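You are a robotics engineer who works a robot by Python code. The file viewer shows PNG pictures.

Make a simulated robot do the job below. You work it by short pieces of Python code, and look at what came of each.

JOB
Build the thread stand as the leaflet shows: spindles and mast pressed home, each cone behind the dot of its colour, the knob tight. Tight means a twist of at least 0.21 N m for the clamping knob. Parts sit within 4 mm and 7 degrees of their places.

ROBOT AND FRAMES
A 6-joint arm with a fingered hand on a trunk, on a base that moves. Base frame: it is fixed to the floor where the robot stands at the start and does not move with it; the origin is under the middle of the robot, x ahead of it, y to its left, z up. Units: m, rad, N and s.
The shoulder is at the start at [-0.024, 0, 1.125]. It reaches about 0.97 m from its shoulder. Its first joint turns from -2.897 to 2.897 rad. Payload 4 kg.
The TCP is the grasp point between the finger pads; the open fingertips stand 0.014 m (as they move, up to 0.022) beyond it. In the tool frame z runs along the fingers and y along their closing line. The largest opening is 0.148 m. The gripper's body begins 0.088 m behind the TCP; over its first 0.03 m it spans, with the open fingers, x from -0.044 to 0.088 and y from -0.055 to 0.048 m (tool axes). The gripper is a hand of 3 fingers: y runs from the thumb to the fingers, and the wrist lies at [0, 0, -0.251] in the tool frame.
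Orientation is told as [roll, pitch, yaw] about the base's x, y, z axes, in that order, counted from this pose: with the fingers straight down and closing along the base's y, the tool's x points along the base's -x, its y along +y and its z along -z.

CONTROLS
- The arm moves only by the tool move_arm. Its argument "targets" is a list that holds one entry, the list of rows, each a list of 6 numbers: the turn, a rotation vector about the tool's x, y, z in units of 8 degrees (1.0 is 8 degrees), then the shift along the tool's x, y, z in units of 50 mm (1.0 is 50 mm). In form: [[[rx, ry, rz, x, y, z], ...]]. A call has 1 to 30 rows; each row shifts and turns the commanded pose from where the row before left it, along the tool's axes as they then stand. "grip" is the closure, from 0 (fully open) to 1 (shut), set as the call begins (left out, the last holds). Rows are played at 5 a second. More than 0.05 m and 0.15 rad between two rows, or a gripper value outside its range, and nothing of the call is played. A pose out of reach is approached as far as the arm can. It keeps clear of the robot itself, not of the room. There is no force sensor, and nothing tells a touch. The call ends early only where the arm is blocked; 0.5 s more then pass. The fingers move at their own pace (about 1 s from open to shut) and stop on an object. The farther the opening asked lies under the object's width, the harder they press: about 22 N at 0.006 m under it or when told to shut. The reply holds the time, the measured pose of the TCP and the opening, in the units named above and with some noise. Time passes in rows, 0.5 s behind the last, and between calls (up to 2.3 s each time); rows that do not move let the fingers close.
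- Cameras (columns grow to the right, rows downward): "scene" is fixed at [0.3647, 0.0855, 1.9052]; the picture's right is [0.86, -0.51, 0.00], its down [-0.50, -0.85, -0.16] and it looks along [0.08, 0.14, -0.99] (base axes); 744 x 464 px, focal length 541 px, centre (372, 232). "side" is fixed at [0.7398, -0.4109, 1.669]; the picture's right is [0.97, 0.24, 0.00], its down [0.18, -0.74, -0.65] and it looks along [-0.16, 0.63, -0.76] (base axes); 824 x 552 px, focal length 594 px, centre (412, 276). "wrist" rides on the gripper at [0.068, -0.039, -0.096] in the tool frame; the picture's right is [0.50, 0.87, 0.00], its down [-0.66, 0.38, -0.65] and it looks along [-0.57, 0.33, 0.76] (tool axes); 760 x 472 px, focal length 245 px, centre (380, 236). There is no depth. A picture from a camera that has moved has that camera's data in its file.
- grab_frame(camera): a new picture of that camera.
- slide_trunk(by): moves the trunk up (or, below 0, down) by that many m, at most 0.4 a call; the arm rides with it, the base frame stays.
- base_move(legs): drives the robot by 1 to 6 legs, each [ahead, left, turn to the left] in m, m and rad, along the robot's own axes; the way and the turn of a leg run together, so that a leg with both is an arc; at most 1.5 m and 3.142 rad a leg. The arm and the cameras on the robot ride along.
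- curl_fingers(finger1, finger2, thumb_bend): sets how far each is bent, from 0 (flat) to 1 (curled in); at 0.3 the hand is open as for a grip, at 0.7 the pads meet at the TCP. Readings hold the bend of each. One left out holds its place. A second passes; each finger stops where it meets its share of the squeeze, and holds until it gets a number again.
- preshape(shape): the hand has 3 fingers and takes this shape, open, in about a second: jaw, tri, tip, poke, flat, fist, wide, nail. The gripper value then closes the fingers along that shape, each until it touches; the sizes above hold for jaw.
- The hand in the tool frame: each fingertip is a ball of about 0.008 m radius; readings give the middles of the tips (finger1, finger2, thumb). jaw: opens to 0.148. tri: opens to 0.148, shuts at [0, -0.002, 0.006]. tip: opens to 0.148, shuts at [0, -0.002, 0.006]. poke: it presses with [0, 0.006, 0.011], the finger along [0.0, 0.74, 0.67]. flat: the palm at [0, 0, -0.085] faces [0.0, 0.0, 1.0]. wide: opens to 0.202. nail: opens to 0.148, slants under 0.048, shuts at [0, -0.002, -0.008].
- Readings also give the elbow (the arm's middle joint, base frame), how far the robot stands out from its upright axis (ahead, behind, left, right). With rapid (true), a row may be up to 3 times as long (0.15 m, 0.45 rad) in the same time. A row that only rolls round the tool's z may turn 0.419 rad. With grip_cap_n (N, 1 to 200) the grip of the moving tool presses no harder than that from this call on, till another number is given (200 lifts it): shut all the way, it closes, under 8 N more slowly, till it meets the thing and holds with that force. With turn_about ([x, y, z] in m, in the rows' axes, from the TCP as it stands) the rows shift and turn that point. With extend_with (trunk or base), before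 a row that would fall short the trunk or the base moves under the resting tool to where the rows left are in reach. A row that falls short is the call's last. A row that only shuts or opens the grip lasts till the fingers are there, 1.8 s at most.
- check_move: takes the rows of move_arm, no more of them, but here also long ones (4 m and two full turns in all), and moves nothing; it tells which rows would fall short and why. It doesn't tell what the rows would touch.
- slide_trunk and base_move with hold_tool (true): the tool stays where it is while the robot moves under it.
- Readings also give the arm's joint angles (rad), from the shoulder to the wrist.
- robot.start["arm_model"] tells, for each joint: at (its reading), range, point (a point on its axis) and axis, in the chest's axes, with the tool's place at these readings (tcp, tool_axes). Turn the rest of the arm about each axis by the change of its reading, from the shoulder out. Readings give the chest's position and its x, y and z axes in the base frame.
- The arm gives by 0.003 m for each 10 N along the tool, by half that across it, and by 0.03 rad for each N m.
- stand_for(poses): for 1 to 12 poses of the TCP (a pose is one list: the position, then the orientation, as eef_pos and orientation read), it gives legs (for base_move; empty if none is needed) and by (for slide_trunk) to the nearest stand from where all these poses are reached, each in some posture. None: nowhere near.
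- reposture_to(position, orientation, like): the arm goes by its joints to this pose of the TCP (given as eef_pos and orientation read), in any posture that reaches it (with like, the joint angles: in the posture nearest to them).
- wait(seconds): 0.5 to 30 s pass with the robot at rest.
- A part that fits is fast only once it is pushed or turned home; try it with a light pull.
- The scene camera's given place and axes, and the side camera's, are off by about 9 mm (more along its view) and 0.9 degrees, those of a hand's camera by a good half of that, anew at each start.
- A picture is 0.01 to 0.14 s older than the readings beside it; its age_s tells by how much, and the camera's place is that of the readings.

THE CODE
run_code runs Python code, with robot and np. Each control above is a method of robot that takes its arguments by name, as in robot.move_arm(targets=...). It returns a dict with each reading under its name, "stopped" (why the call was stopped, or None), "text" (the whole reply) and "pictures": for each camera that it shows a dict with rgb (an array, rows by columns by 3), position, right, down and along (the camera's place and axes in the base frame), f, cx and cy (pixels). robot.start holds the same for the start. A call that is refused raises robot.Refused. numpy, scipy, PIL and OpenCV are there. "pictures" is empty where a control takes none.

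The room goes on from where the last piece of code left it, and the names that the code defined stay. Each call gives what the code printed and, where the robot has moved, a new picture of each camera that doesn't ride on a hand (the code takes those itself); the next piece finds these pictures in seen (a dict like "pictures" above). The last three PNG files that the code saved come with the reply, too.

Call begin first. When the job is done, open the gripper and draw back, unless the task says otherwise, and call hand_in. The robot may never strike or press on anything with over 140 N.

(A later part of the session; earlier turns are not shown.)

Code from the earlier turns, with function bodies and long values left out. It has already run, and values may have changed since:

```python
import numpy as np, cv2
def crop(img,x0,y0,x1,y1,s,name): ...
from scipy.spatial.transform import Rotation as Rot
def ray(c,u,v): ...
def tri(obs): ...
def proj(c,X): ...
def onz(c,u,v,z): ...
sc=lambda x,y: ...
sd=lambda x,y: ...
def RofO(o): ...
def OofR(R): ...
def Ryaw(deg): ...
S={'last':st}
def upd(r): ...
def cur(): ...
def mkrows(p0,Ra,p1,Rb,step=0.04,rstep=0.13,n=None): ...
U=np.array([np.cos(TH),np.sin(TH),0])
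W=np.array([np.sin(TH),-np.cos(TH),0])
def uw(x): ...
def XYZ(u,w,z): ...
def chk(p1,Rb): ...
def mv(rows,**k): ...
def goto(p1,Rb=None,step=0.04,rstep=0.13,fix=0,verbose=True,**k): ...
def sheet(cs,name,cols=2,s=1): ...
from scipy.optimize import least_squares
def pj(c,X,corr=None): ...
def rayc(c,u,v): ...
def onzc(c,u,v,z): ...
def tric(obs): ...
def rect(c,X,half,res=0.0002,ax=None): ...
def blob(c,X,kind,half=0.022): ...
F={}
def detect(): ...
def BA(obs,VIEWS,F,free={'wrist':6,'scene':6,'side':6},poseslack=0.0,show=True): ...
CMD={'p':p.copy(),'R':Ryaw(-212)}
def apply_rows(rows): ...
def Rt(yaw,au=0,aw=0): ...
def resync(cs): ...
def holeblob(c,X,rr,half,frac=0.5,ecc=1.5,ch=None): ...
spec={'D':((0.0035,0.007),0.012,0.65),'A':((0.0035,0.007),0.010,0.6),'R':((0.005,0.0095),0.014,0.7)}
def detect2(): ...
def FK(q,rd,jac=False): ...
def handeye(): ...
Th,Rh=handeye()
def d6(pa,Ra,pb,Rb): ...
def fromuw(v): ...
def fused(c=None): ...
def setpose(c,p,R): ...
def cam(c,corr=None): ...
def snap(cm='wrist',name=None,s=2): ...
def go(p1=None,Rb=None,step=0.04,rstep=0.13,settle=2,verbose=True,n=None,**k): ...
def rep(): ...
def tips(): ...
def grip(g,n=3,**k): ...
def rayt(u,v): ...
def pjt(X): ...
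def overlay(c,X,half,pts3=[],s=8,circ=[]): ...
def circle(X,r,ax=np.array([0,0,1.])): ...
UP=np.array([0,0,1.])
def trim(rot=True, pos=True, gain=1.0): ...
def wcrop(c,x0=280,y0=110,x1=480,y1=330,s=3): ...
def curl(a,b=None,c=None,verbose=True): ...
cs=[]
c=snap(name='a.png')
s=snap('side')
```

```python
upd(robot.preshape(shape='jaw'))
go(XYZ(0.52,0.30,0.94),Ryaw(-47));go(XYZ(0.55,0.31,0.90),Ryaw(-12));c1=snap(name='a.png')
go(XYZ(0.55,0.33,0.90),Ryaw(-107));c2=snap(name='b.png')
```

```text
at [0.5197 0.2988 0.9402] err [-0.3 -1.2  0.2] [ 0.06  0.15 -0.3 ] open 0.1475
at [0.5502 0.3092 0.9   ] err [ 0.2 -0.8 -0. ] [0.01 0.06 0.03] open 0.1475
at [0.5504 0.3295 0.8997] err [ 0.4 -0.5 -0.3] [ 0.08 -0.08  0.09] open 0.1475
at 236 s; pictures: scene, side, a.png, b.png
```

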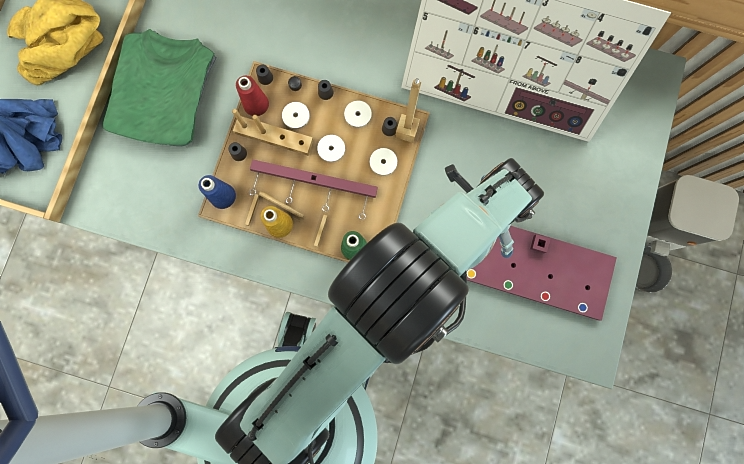

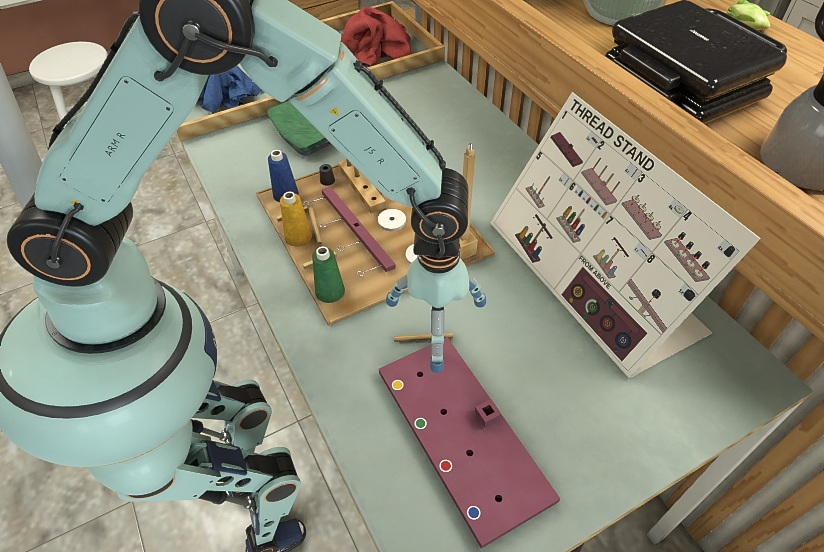

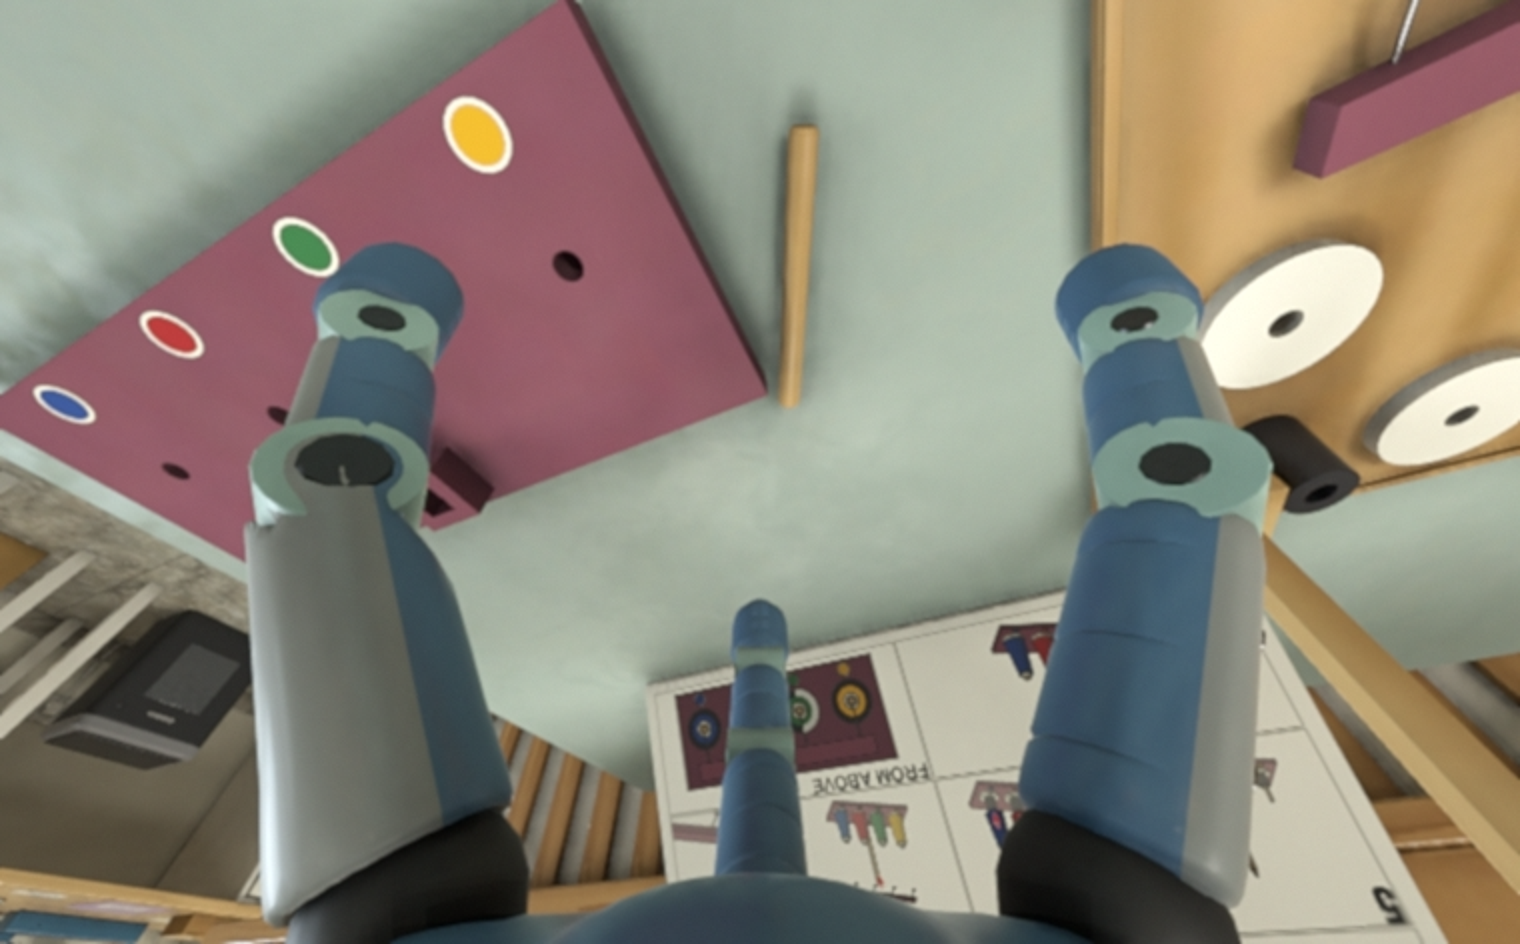

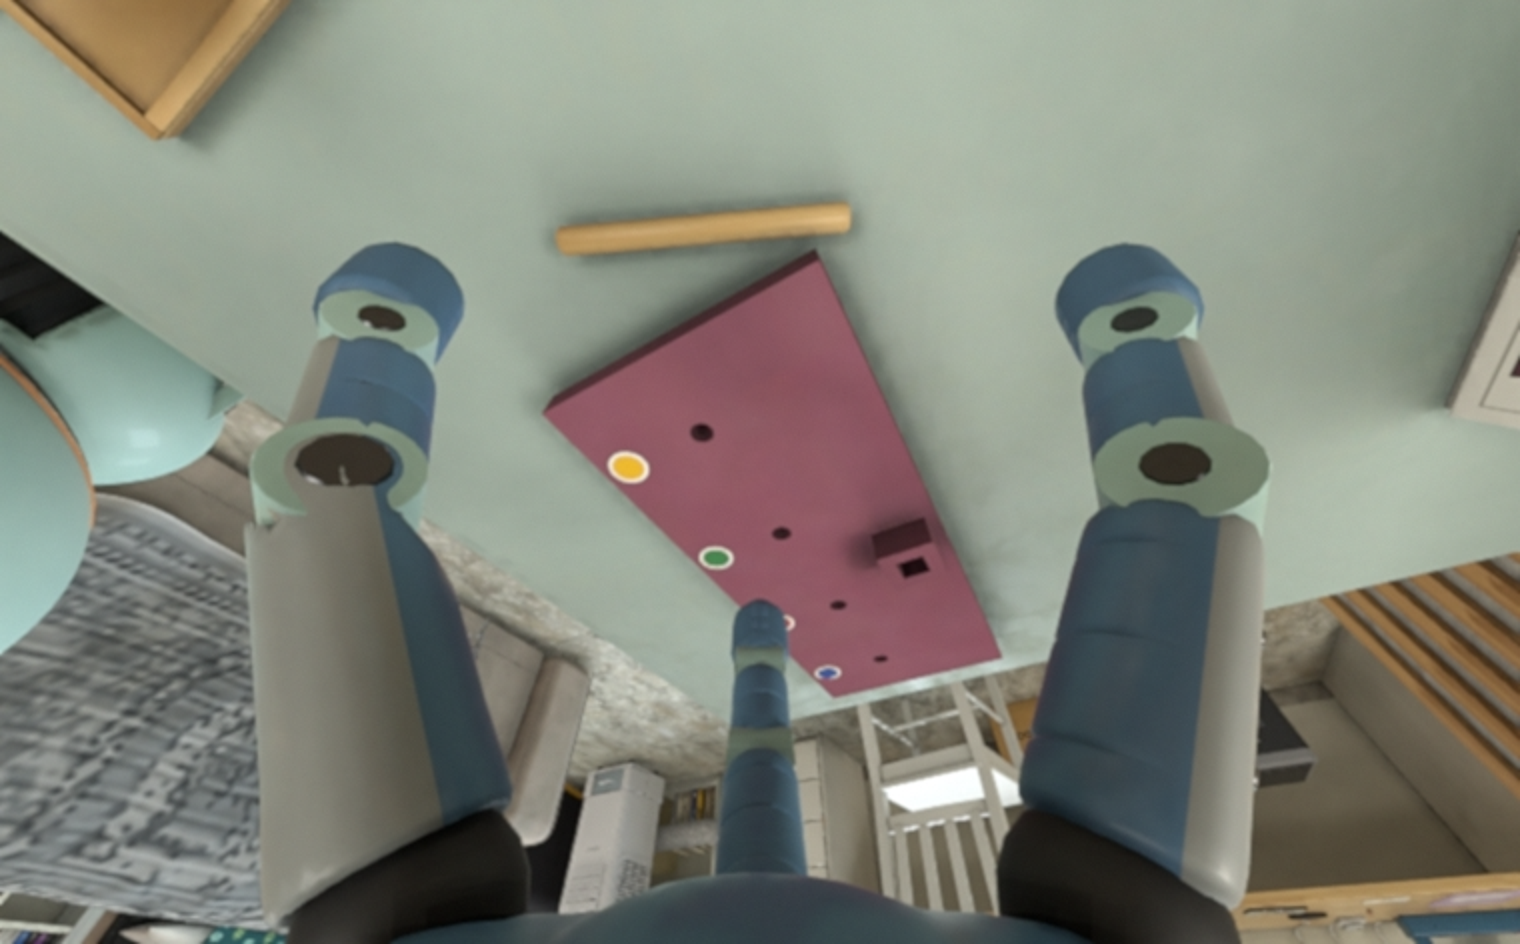

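```python
BASEK=['d0','d1','d2','d3','h0','h1','h2','h3']
def pnp(c,keys=None,verbose=True,prior=(0.0006,0.0012)):
    ob=[]
    p,R,f,_=cam(c)
    for k in (keys or BASEK):
        X=F[k]
        if (X-p)@R[:,2]<0.04: continue
        b=blob(c,X,'dot' if k[0]=='d' else 'hole') if k[0] in 'dh' else holeblob(c,X,*spec[k[0]])
        if b is not None and np.linalg.norm(b[0]-X)<0.004: ob.append((k,X,pj(c,b[0])))
    if not ob:
        print('pnp: nothing');return c
    pt,Rt_=c['tool']
    def res(x):
        cc={'pose':(pt+x[3:]+Rot.from_rotvec(x[:3]).as_matrix()@Rt_@Th,Rot.from_rotvec(x[:3]).as_matrix()@Rt_@Rh),'f':c['f'],'cx':c['cx'],'cy':c['cy']}
        return np.r_[np.concatenate([(pj(cc,X)-uv)/0.08 for k,X,uv in ob]),x[:3]/prior[1],x[3:]/prior[0]]
    s=least_squares(res,np.zeros(6),x_scale=0.001,loss='soft_l1',f_scale=2);x=s.x
    setpose(c,pt+x[3:],Rot.from_rotvec(x[:3]).as_matrix()@Rt_)
    if verbose: print('pnp',[o[0] for o in ob],'shift',np.round(uw(x[3:])*1000,2),'rot',np.round(np.degrees(uw(x[:3])),2),'max px',round(np.abs(s.fun[:-6]).max()*0.08,2))
    return c
pnp(c1);pnp(c2)
h2=lambda x,y:(x/2-0.25,y/2-0.25)
Ea,e=tric([(c1,*h2(804,127)),(c2,*h2(557,241))]);print(uw(Ea),e)
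Eb,e=tric([(c1,*h2(789,404)),(c2,*h2(850,217))]);print(uw(Eb),e,np.linalg.norm(Ea-Eb))
print('base corners',uw(onzc(c2,*h2(547,414),0.8174)),uw(onzc(c2,*h2(818,262),0.8174)),uw(onzc(c2,*h2(1001,657),0.8174)),uw(onzc(c2,*h2(834,697),0.8174)))
def rodlines(c,A,B,r):
    p=cam(c)[0];d=(B-A)/np.linalg.norm(B-A);n=np.cross(d,A-p);n/=np.linalg.norm(n)
    return [[A+n*r,B+n*r],[A-n*r,B-n*r],circle(A,r,d),circle(B,r,d)]
sheet([overlay(c,(Ea+Eb)/2,90,rodlines(c,Ea,Eb,0.00475),s=5) for c in (c1,c2)],'a.png')
```

```text
pnp ['d0', 'd1', 'd2', 'd3', 'h0', 'h3'] shift [ 0.3  -0.27 -0.24] rot [ 0.03  0.02 -0.01] max px 0.06
pnp ['d0', 'd1', 'h0', 'h1', 'h2', 'h3'] shift [-0.09  0.02 -0.3 ] rot [-0.01  0.01 -0.05] max px 0.04
[0.5005 0.2697 0.8079] [0.38 0.38]
[0.5952 0.3149 0.8068] [0.22 0.22] 0.10493858992838834
base corners [0.4487 0.3188 0.8174] [0.5795 0.3198 0.8174] [0.5751 0.6364 0.8174] [0.4438 0.635  0.8174]
at 236 s; pictures: a.png
```

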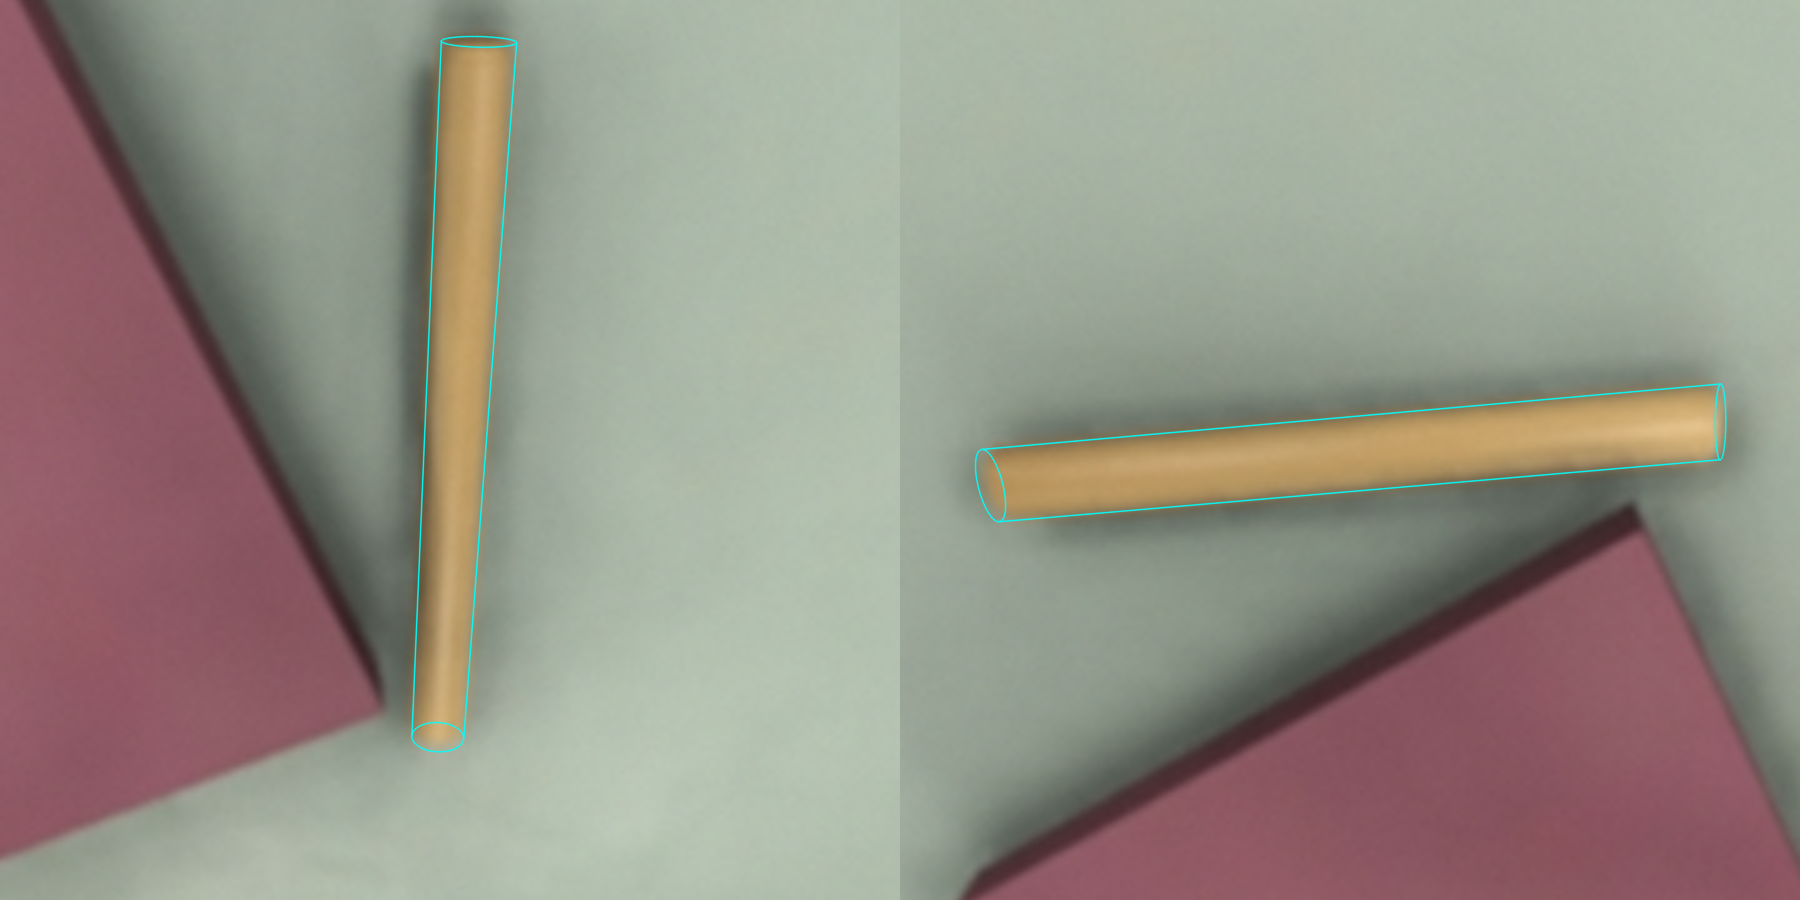

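```python
ZT=0.8025
def az(v): return np.degrees(np.arctan2(v[1],v[0]))
dv=(Eb-Ea);dv[2]=0;dv/=np.linalg.norm(dv);Rg=Ryaw(az(dv));print(az(dv))
G=Ea+dv*0.028;G[2]=0;G=G+Rg[:,1]*0.0045
upd(robot.preshape(shape='nail'))
go(G+UP*0.88,Rg,grip=0.78)
go(G+UP*0.83,step=0.02);c=pnp(snap());print(d6(*c['tool'],CMD['p'],CMD['R']))
print(tips()*1000)
cs=[c]
for z in [0.815,0.810,0.808,0.806,0.805,0.804]:
    go(G+UP*z,step=0.005);print(np.round(tips()*1000,1).tolist());cs.append(snap())
sheet([wcrop(c,280,130,480,330,2) for c in cs],'a.png',cols=4)
```

```text
17.48868485639081
at [0.5276 0.2774 0.879 ] err [-0.1 -0.3 -1. ] [-0.05  0.34 -0.16] open 0.0322
at [0.5283 0.277  0.8287] err [ 0.6 -0.7 -1.3] [ 0.02  0.27 -0.3 ] open 0.0322
pnp ['d0', 'h0', 'h1'] shift [ 0.27  0.05 -0.26] rot [ 0.01 -0.06  0.02] max px 0.08
[ 0.5307 -0.4923 -1.795   0.0336  0.2143 -0.3072]
[[ 21.   12.1  -8.3]
 [-20.9  11.9  -7.6]
 [ -0.1 -24.3  -7.8]]
at [0.5279 0.276  0.8138] err [ 0.1 -1.7 -1.2] [ 0.04  0.24 -0.26] open 0.0322
[[21.0, 12.1, -8.3], [-20.9, 11.9, -7.6], [-0.1, -24.3, -7.8]]
at [0.5277 0.2766 0.8112] err [ 0.  -1.1  1.2] [-0.41  0.23 -0.3 ] open 0.0324
[[21.0, 12.1, -8.3], [-20.9, 11.9, -7.6], [-0.1, -24.3, -7.8]]
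at [0.5266 0.2774 0.8093] err [-1.2 -0.3  1.3] [-0.71  0.04 -0.38] open 0.0322
[[21.0, 12.1, -8.3], [-20.9, 11.9, -7.6], [-0.1, -24.3, -7.8]]
at [0.5276 0.2779 0.8091] err [-0.2  0.2  3.1] [-1.02  0.11 -0.32] open 0.0319
[[21.0, 12.1, -8.3], [-20.9, 11.9, -7.6], [-0.2, -24.0, -9.1]]
at [0.5273 0.2779 0.8085] err [-0.4  0.2  3.5] [-1.22  0.04 -0.45] open 0.0316
[[21.0, 12.1, -8.3], [-20.9, 11.9, -7.6], [0.4, -23.9, -8.0]]
at [0.528  0.277  0.8084] err [ 0.3 -0.7  4.4] [-1.37 -0.2  -0.26] open 0.0311
[[21.0, 12.1, -8.3], [-20.9, 11.9, -7.6], [0.4, -23.9, -8.0]]
at 247 s; pictures: scene, side, a.png
```

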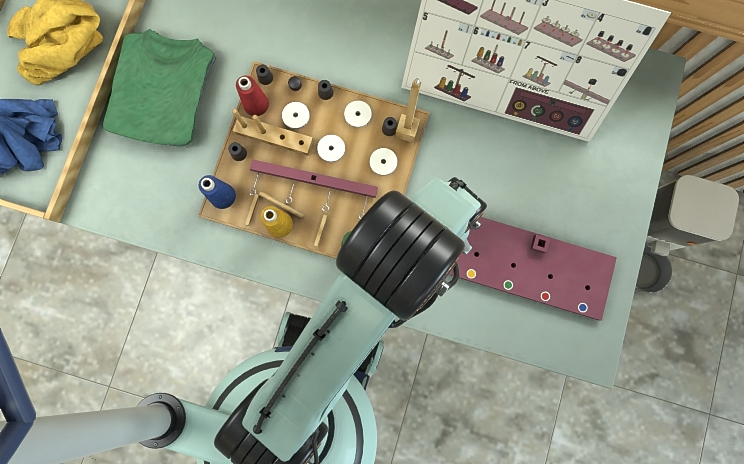

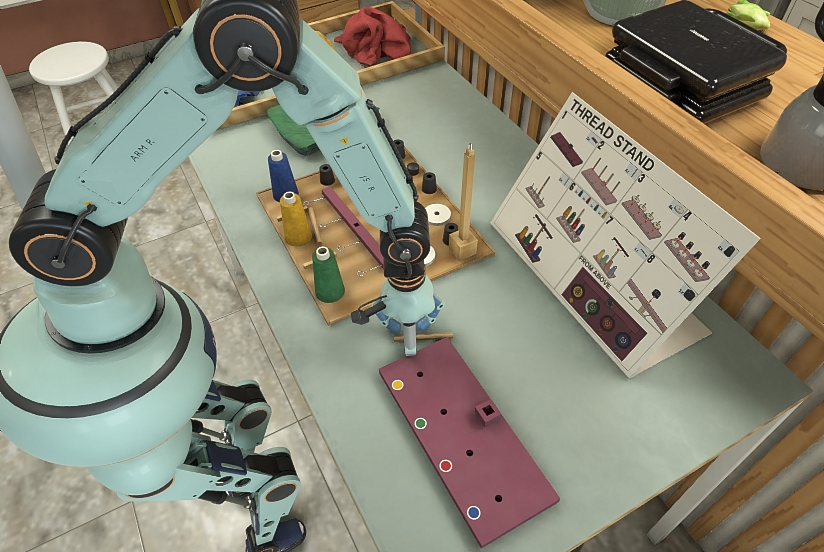

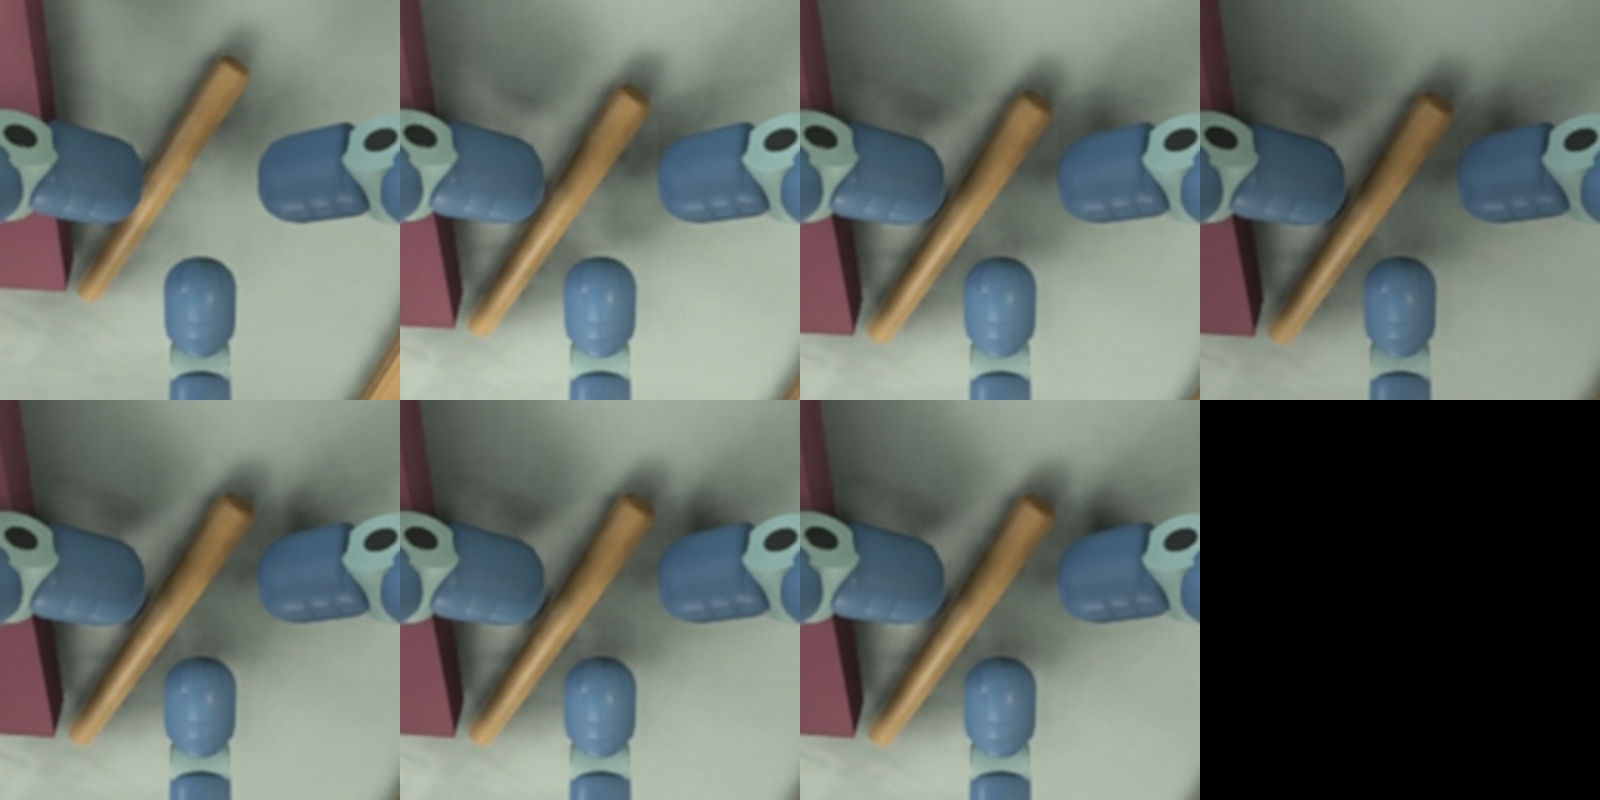

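```python
go(G+UP*0.86,step=0.02)
upd(robot.preshape(shape='jaw'));grip(0.78,n=5)
go(G+UP*0.83,step=0.015);c=pnp(snap());print(d6(*c['tool'],CMD['p'],CMD['R']))
for z in [0.821,0.819,0.818,0.817,0.816]:
    go(G+UP*z,step=0.005);print(np.round(tips()*1000,1).tolist())
c=snap(name='a.png')
```

```text
at [0.5278 0.2775 0.8581] err [ 0.1 -0.2 -1.9] [0.18 0.09 0.01] open 0.0328
grip 0.78 open 0.0337 bend [0.62, 0.62, 0.61] tips [[21.9, 11.3, 5.4], [-20.9, 11.6, 6.0], [-0.8, -24.3, 5.3]]
at [0.5287 0.2767 0.8283] err [ 1.  -1.  -1.7] [0.18 0.08 0.01] open 0.0337
pnp ['d0', 'h0'] shift [-0.82  0.09  0.44] rot [-0.01 -0.03  0.03] max px 0.04
[ 0.0035 -1.2354 -1.0106  0.1818  0.0443  0.0432]
at [0.5285 0.2777 0.8195] err [ 0.8 -0.1 -1.5] [0.15 0.02 0.06] open 0.0337
[[20.4, 12.2, 6.0], [-20.9, 11.6, 6.0], [-0.8, -24.3, 5.3]]
at [0.5285 0.278  0.8175] err [ 0.7  0.3 -1.5] [0.14 0.06 0.06] open 0.0337
[[20.4, 12.2, 6.0], [-20.9, 11.6, 6.0], [-0.8, -24.3, 5.3]]
at [0.5283 0.2774 0.8163] err [ 0.6 -0.3 -1.7] [0.15 0.02 0.06] open 0.0337
[[20.4, 12.2, 6.0], [-20.9, 11.6, 6.0], [-0.8, -24.3, 5.3]]
at [0.5293 0.2779 0.8157] err [ 1.6  0.2 -1.3] [0.13 0.1  0.06] open 0.0337
[[20.4, 12.2, 6.0], [-20.9, 11.6, 6.0], [-0.8, -24.3, 5.3]]
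at [0.529  0.2777 0.8146] err [ 1.3 -0.  -1.4] [0.1  0.12 0.06] open 0.0337
[[20.4, 12.2, 6.0], [-20.9, 11.6, 6.0], [-0.8, -24.3, 5.3]]
at 257 s; pictures: scene, side, a.png
```

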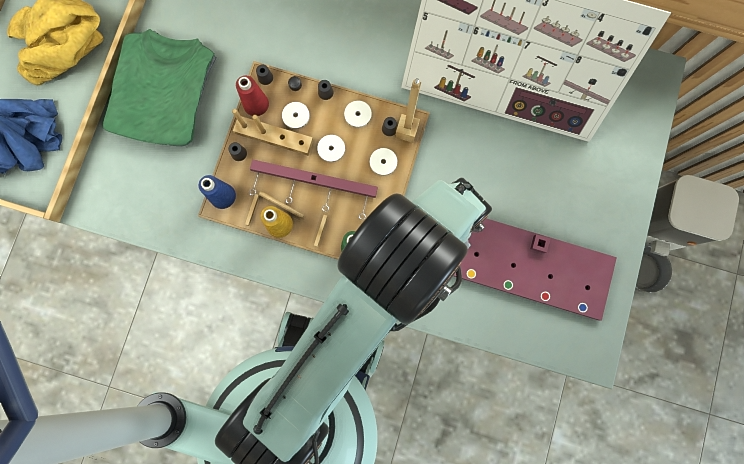

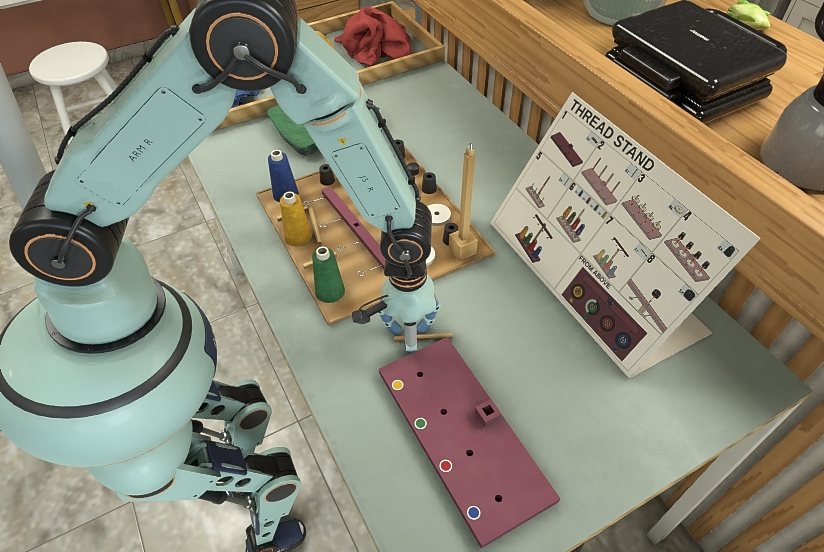

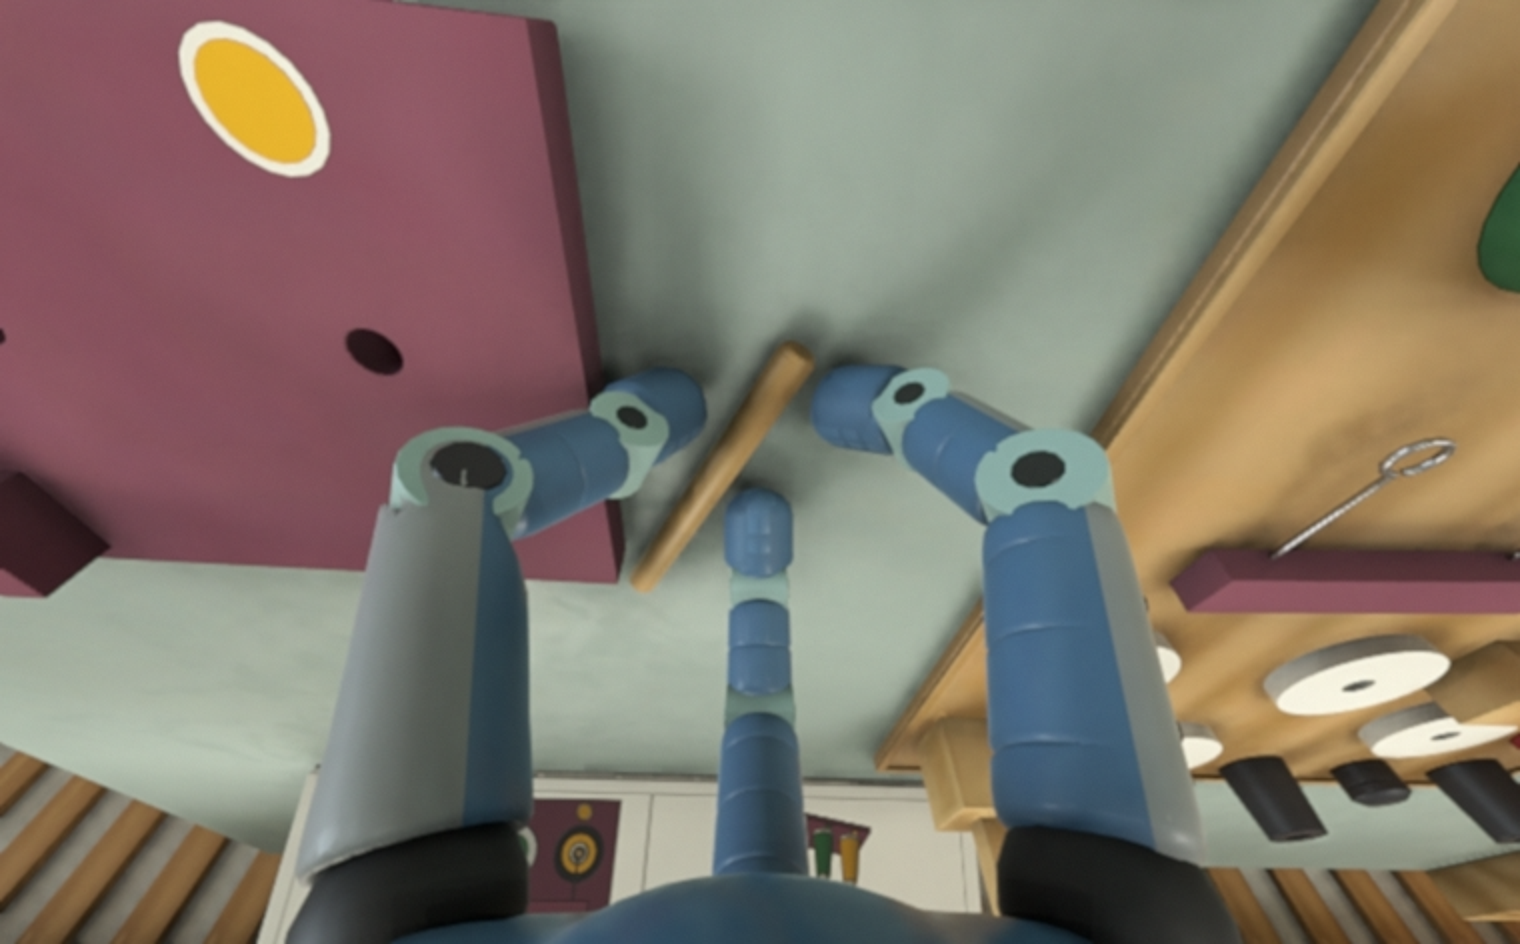

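```python
trim(gain=0.9);Gz=CMD['p'].copy()
for dz in [0.001,0.002,0.003,0.004]:
    go(Gz-UP*dz,step=0.005);print(np.round(tips()*1000,1).tolist())
```

```text
at [0.5285 0.2777 0.8139] err [-0.3  0.1  0.1] [ 0.02 -0.02  0.  ] open 0.0338
[[20.4, 12.2, 6.0], [-20.9, 11.6, 6.0], [-0.8, -24.3, 5.3]]
at [0.5287 0.2781 0.8147] err [-0.1  0.5  1.9] [-0.06  0.03 -0.08] open 0.0307
[[20.4, 12.2, 6.0], [-20.9, 11.6, 6.0], [-0.8, -24.3, 5.3]]
at [0.5285 0.2774 0.8143] err [-0.3 -0.3  2.6] [-0.12  0.06 -0.03] open 0.0321
[[20.4, 12.2, 6.0], [-20.9, 11.6, 6.0], [-0.8, -24.3, 5.3]]
at [0.5288 0.2776 0.8139] err [-0.  -0.1  3.1] [-0.12  0.04 -0.15] open 0.0335
[[20.4, 12.2, 6.0], [-20.9, 11.6, 6.0], [-0.8, -24.3, 5.3]]
at 260 s; pictures: scene, side
```

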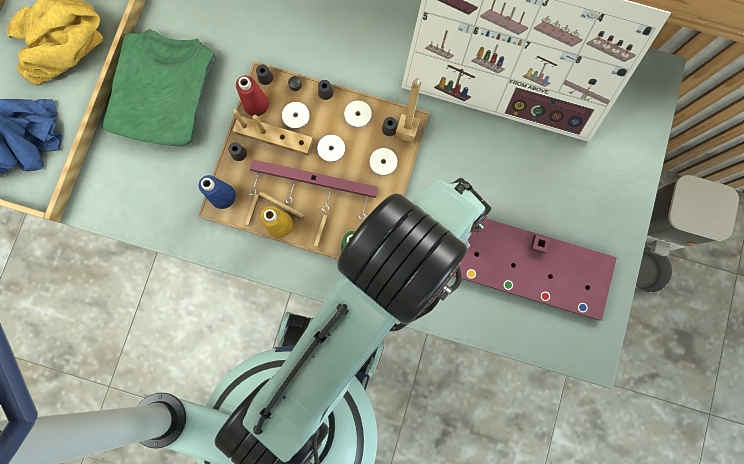

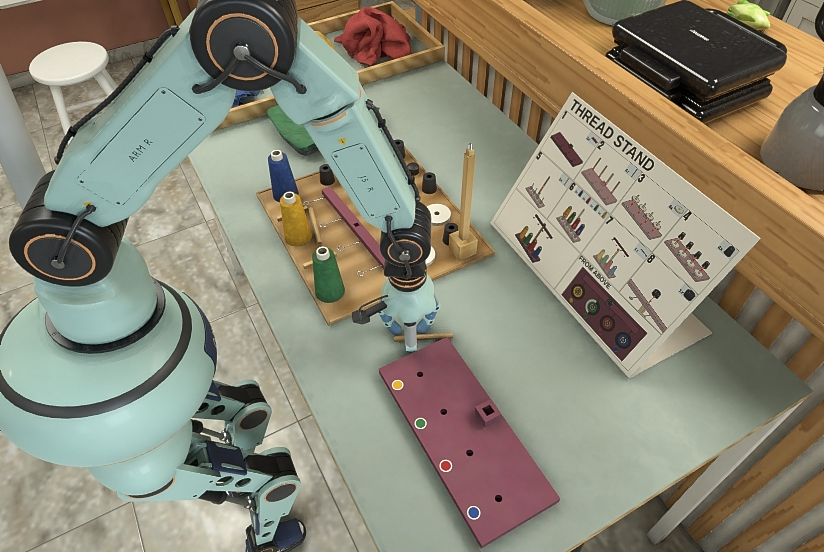

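```python
go(Gz,step=0.005)
cs=[snap()]
grip(1.0,n=8,grip_cap_n=5);cs.append(snap())
go(Gz+UP*0.004,step=0.002);cs.append(snap());print(np.round(tips()*1000,1).tolist())
for i in range(5):
    go(Gz+UP*0.004-W*0.006*(i+1),step=0.001);cs.append(snap());print(np.round(tips()*1000,1).tolist())
sheet([wcrop(c,300,150,460,310,3) for c in cs],'a.png',cols=4)
```

```text
at [0.5287 0.2779 0.8146] err [-0.1  0.2 -0.2] [-0.02  0.02 -0.  ] open 0.0335
grip 1.0 open 0.0066 bend [0.7, 0.7, 0.67] tips [[6.3, 3.7, 6.8], [-7.0, 3.9, 5.8], [1.0, -14.2, 5.8]]
at [0.5282 0.2774 0.8172] err [-0.6 -0.3 -1.5] [ 0.09 -0.05 -0.07] open 0.0066
[[6.1, 4.4, 5.4], [-5.5, 4.0, 5.4], [0.0, -14.2, 5.8]]
at [0.5291 0.2722 0.8181] err [ 0.3  0.6 -0.7] [ 0.03 -0.02 -0.04] open 0.0066
[[6.1, 4.4, 5.4], [-5.5, 4.0, 5.4], [0.0, -14.2, 5.8]]
at [0.5294 0.2658 0.8179] err [ 0.6  0.1 -0.9] [ 0.04 -0.02 -0.02] open 0.0066
[[6.1, 4.4, 5.4], [-5.5, 4.0, 5.4], [0.0, -14.2, 5.8]]
at [0.5294 0.2596 0.8172] err [ 0.6 -0.  -1.6] [ 0.02 -0.02 -0.01] open 0.0066
[[6.1, 4.4, 5.4], [-5.5, 4.0, 5.4], [0.0, -14.2, 5.8]]
at [0.5294 0.254  0.8177] err [ 0.6  0.4 -1.1] [ 0.03 -0.   -0.02] open 0.0066
[[6.1, 4.4, 5.4], [-5.5, 4.0, 5.4], [0.0, -14.2, 5.8]]
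at [0.5298 0.2481 0.8183] err [ 1.   0.5 -0.5] [ 0.03 -0.03 -0.  ] open 0.0066
[[6.1, 4.4, 5.4], [-5.5, 4.0, 5.4], [0.0, -14.2, 5.8]]
at 272 s; pictures: scene, side, a.png
```

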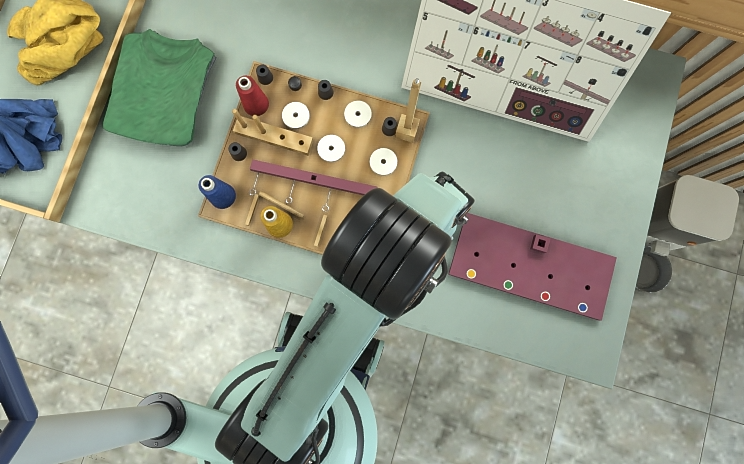

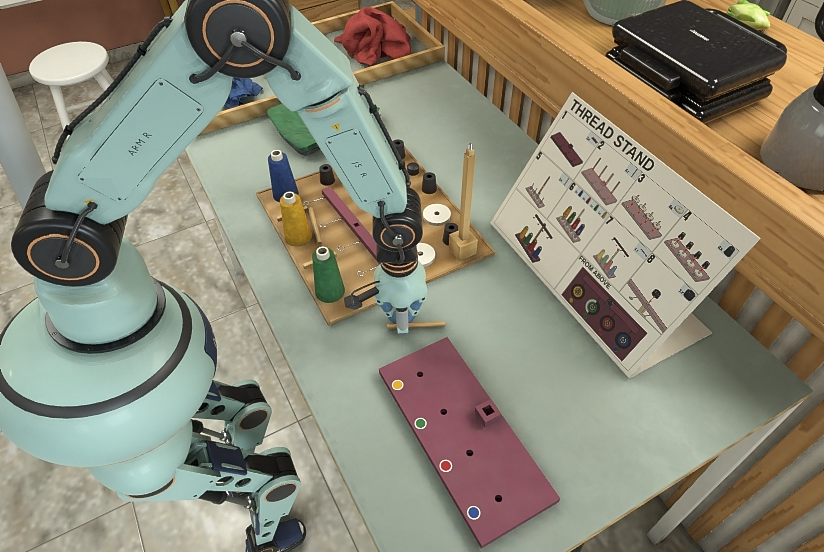

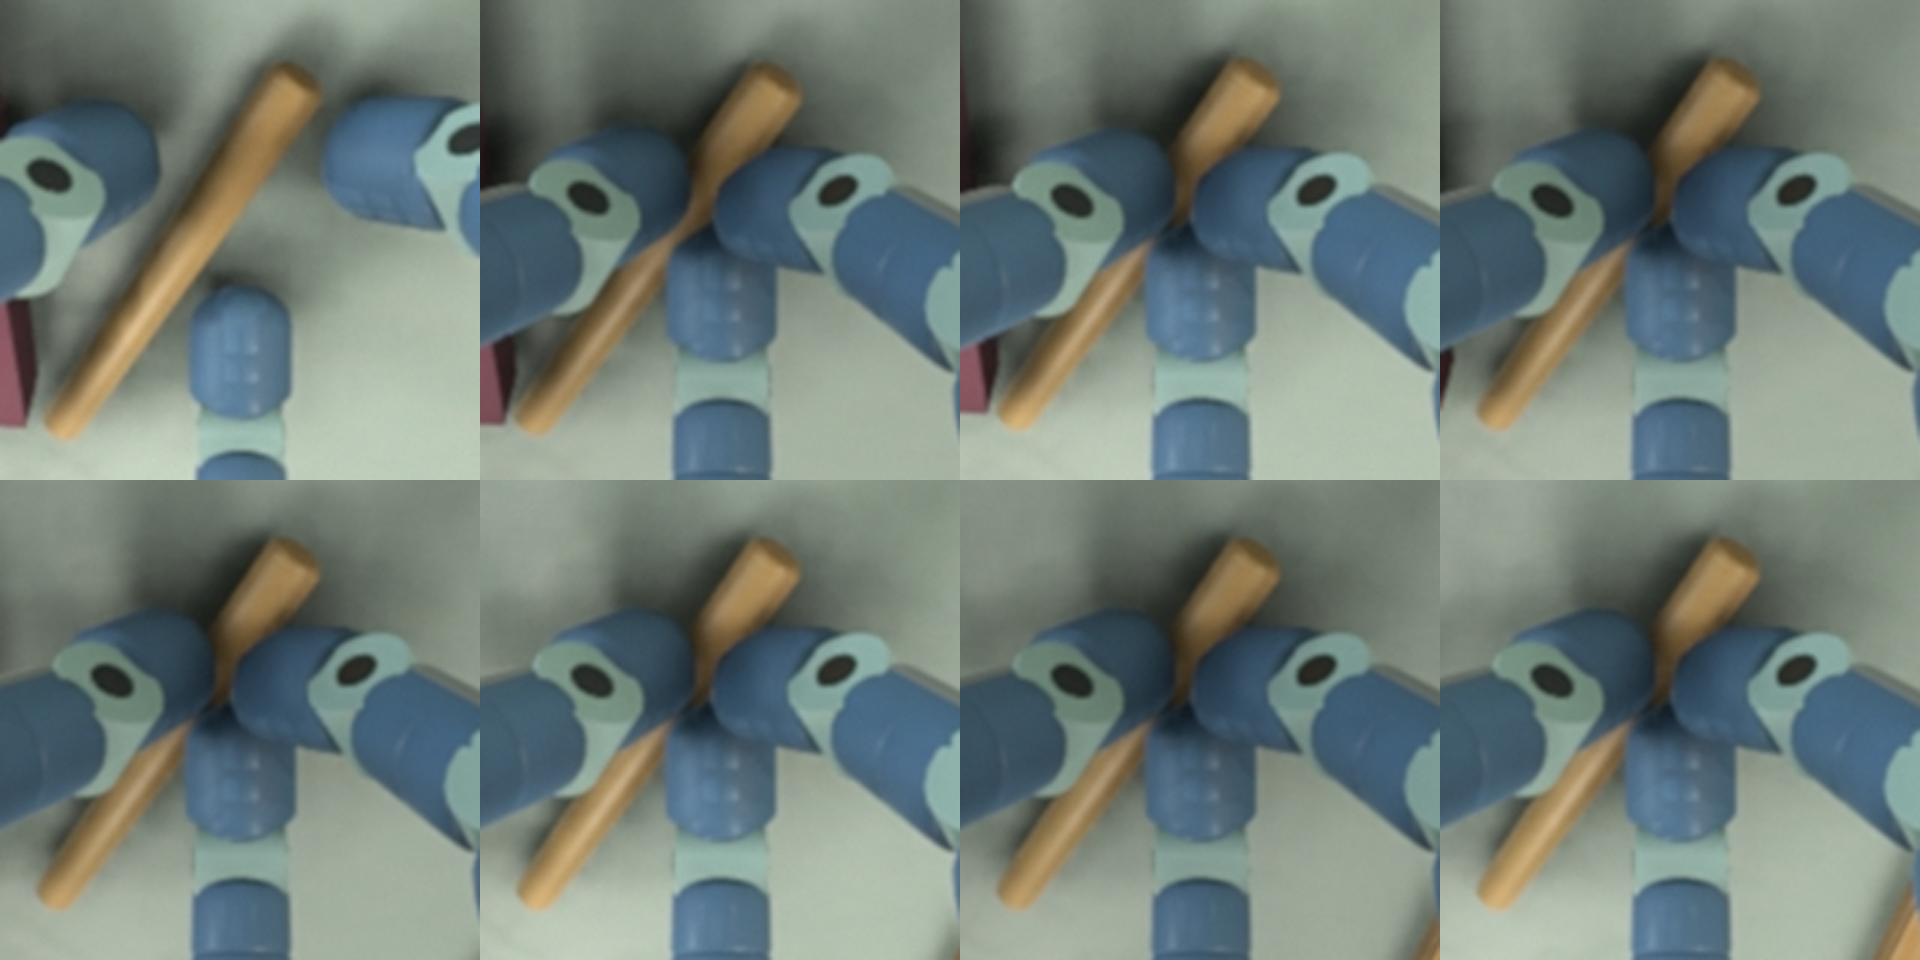

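```python
cs=[snap()];Gs=CMD['p'].copy()
go(Gs+UP*0.008,step=0.002);cs.append(snap());print(np.round(tips()*1000,1).tolist())
for i in range(2):
    go(Gs+UP*0.008+U*0.02,step=0.004,verbose=False);go(Gs+UP*0.008,step=0.004);cs.append(snap());print(np.round(tips()*1000,1).tolist())
sheet([wcrop(c,300,150,460,310,3) for c in cs],'a.png',cols=4)
```

```text
at [0.53   0.2475 0.8261] err [ 1.2 -0.2 -0.7] [0.02 0.03 0.01] open 0.0066
[[6.1, 4.4, 5.4], [-5.5, 4.0, 5.4], [0.0, -14.2, 5.8]]
at [0.53   0.2476 0.8266] err [ 1.2 -0.1 -0.2] [ 0.07  0.02 -0.02] open 0.0066
[[6.1, 4.4, 5.4], [-5.5, 4.0, 5.4], [0.0, -14.2, 5.8]]
at [0.5298 0.2482 0.8259] err [ 1.   0.6 -0.9] [ 0.06  0.01 -0.03] open 0.0066
[[6.1, 4.4, 5.4], [-5.5, 4.0, 5.4], [0.0, -14.2, 5.8]]
at 280 s; pictures: scene, side, a.png
```

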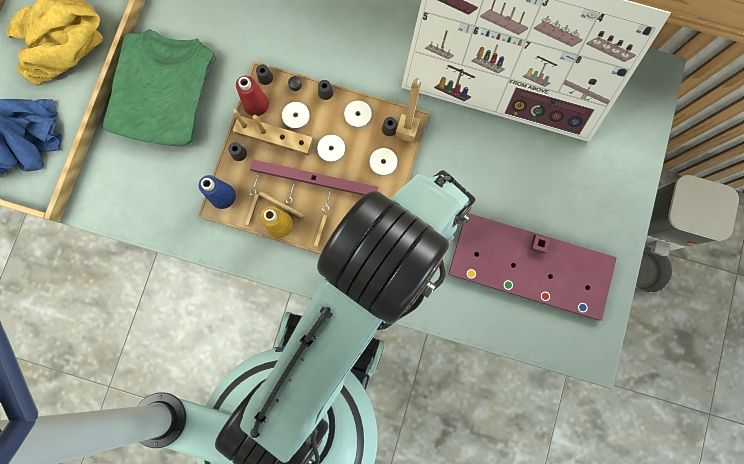

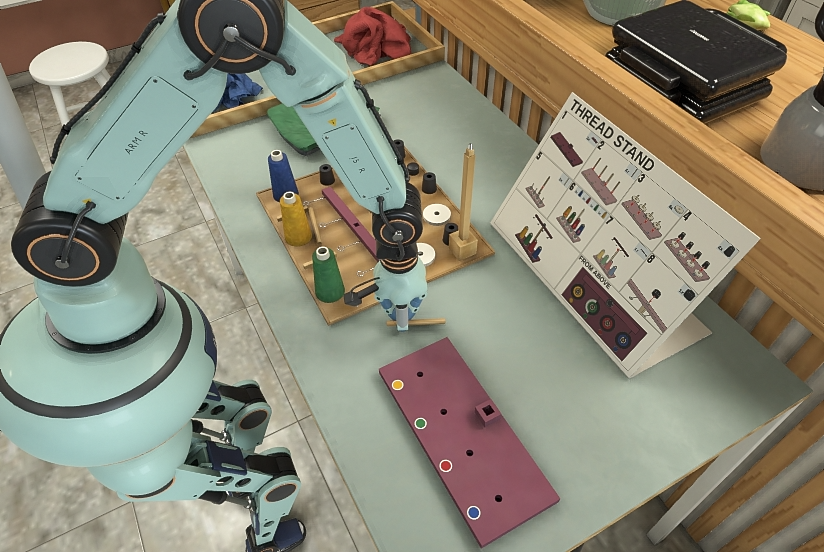

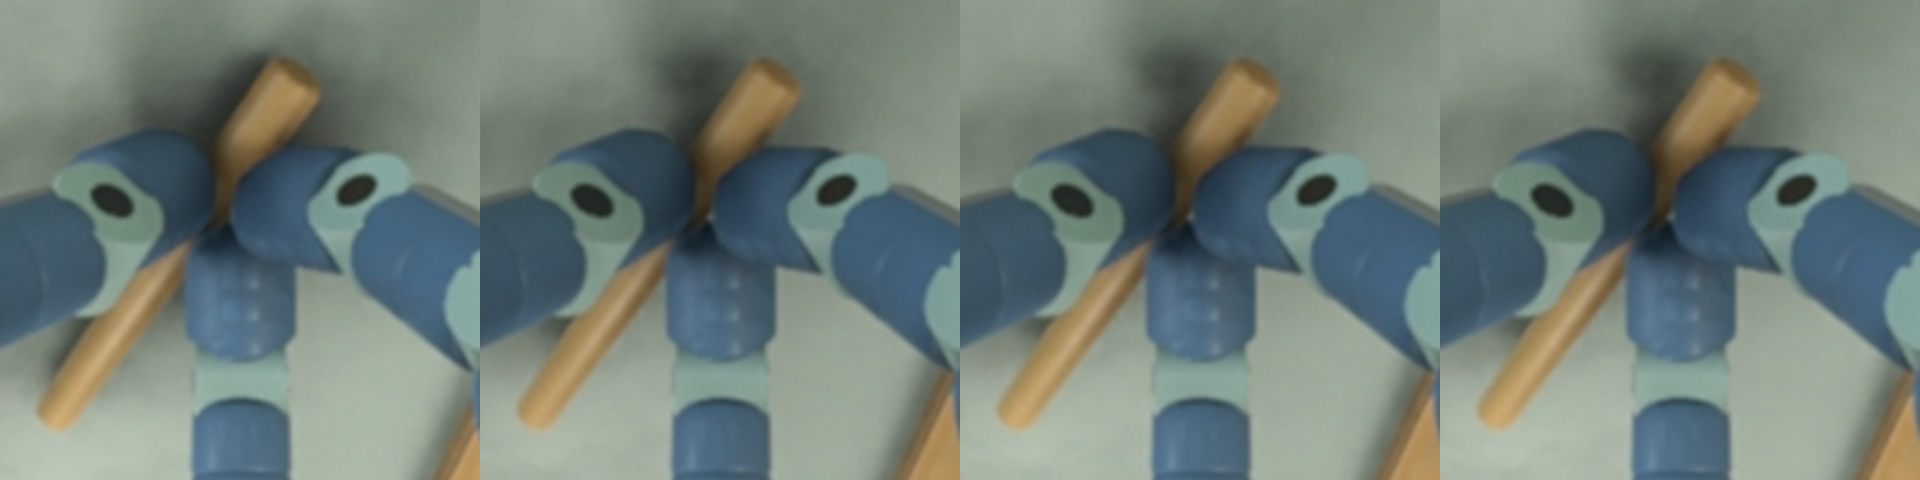

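```python
cs=[]
P1=Gs+UP*0.008
for stp in [0.012,0.02,0.03,0.03]:
    go(P1+U*0.09,step=stp,verbose=False);go(P1,step=stp);cs.append(snap());print(np.round(tips()*1000,1).tolist())
    if S['last']['opening']<0.004: break
sheet([wcrop(c,300,150,460,310,3) for c in cs],'a.png',cols=4)
```

```text
at [0.5302 0.2487 0.8262] err [ 1.4  1.1 -0.6] [ 0.05  0.09 -0.09] open 0.0066
[[6.1, 4.4, 5.4], [-5.5, 4.0, 5.4], [0.0, -14.2, 5.8]]
at [0.5305 0.2475 0.8259] err [ 1.7 -0.2 -0.9] [-0.11 -0.27 -0.05] open 0.0066
[[6.1, 4.4, 5.4], [-5.5, 4.0, 5.4], [0.0, -14.2, 5.8]]
at [0.5289 0.2476 0.8266] err [ 0.1 -0.1 -0.2] [-0.1  -0.07 -0.03] open 0.0066
[[6.1, 4.4, 5.4], [-5.5, 4.0, 5.4], [0.0, -14.2, 5.8]]
at [0.5295 0.2476 0.8256] err [ 0.7 -0.  -1.2] [-0.12 -0.   -0.03] open 0.0066
[[6.1, 4.4, 5.4], [-5.5, 4.0, 5.4], [0.0, -14.2, 5.8]]
at 292 s; pictures: scene, side, a.png
```

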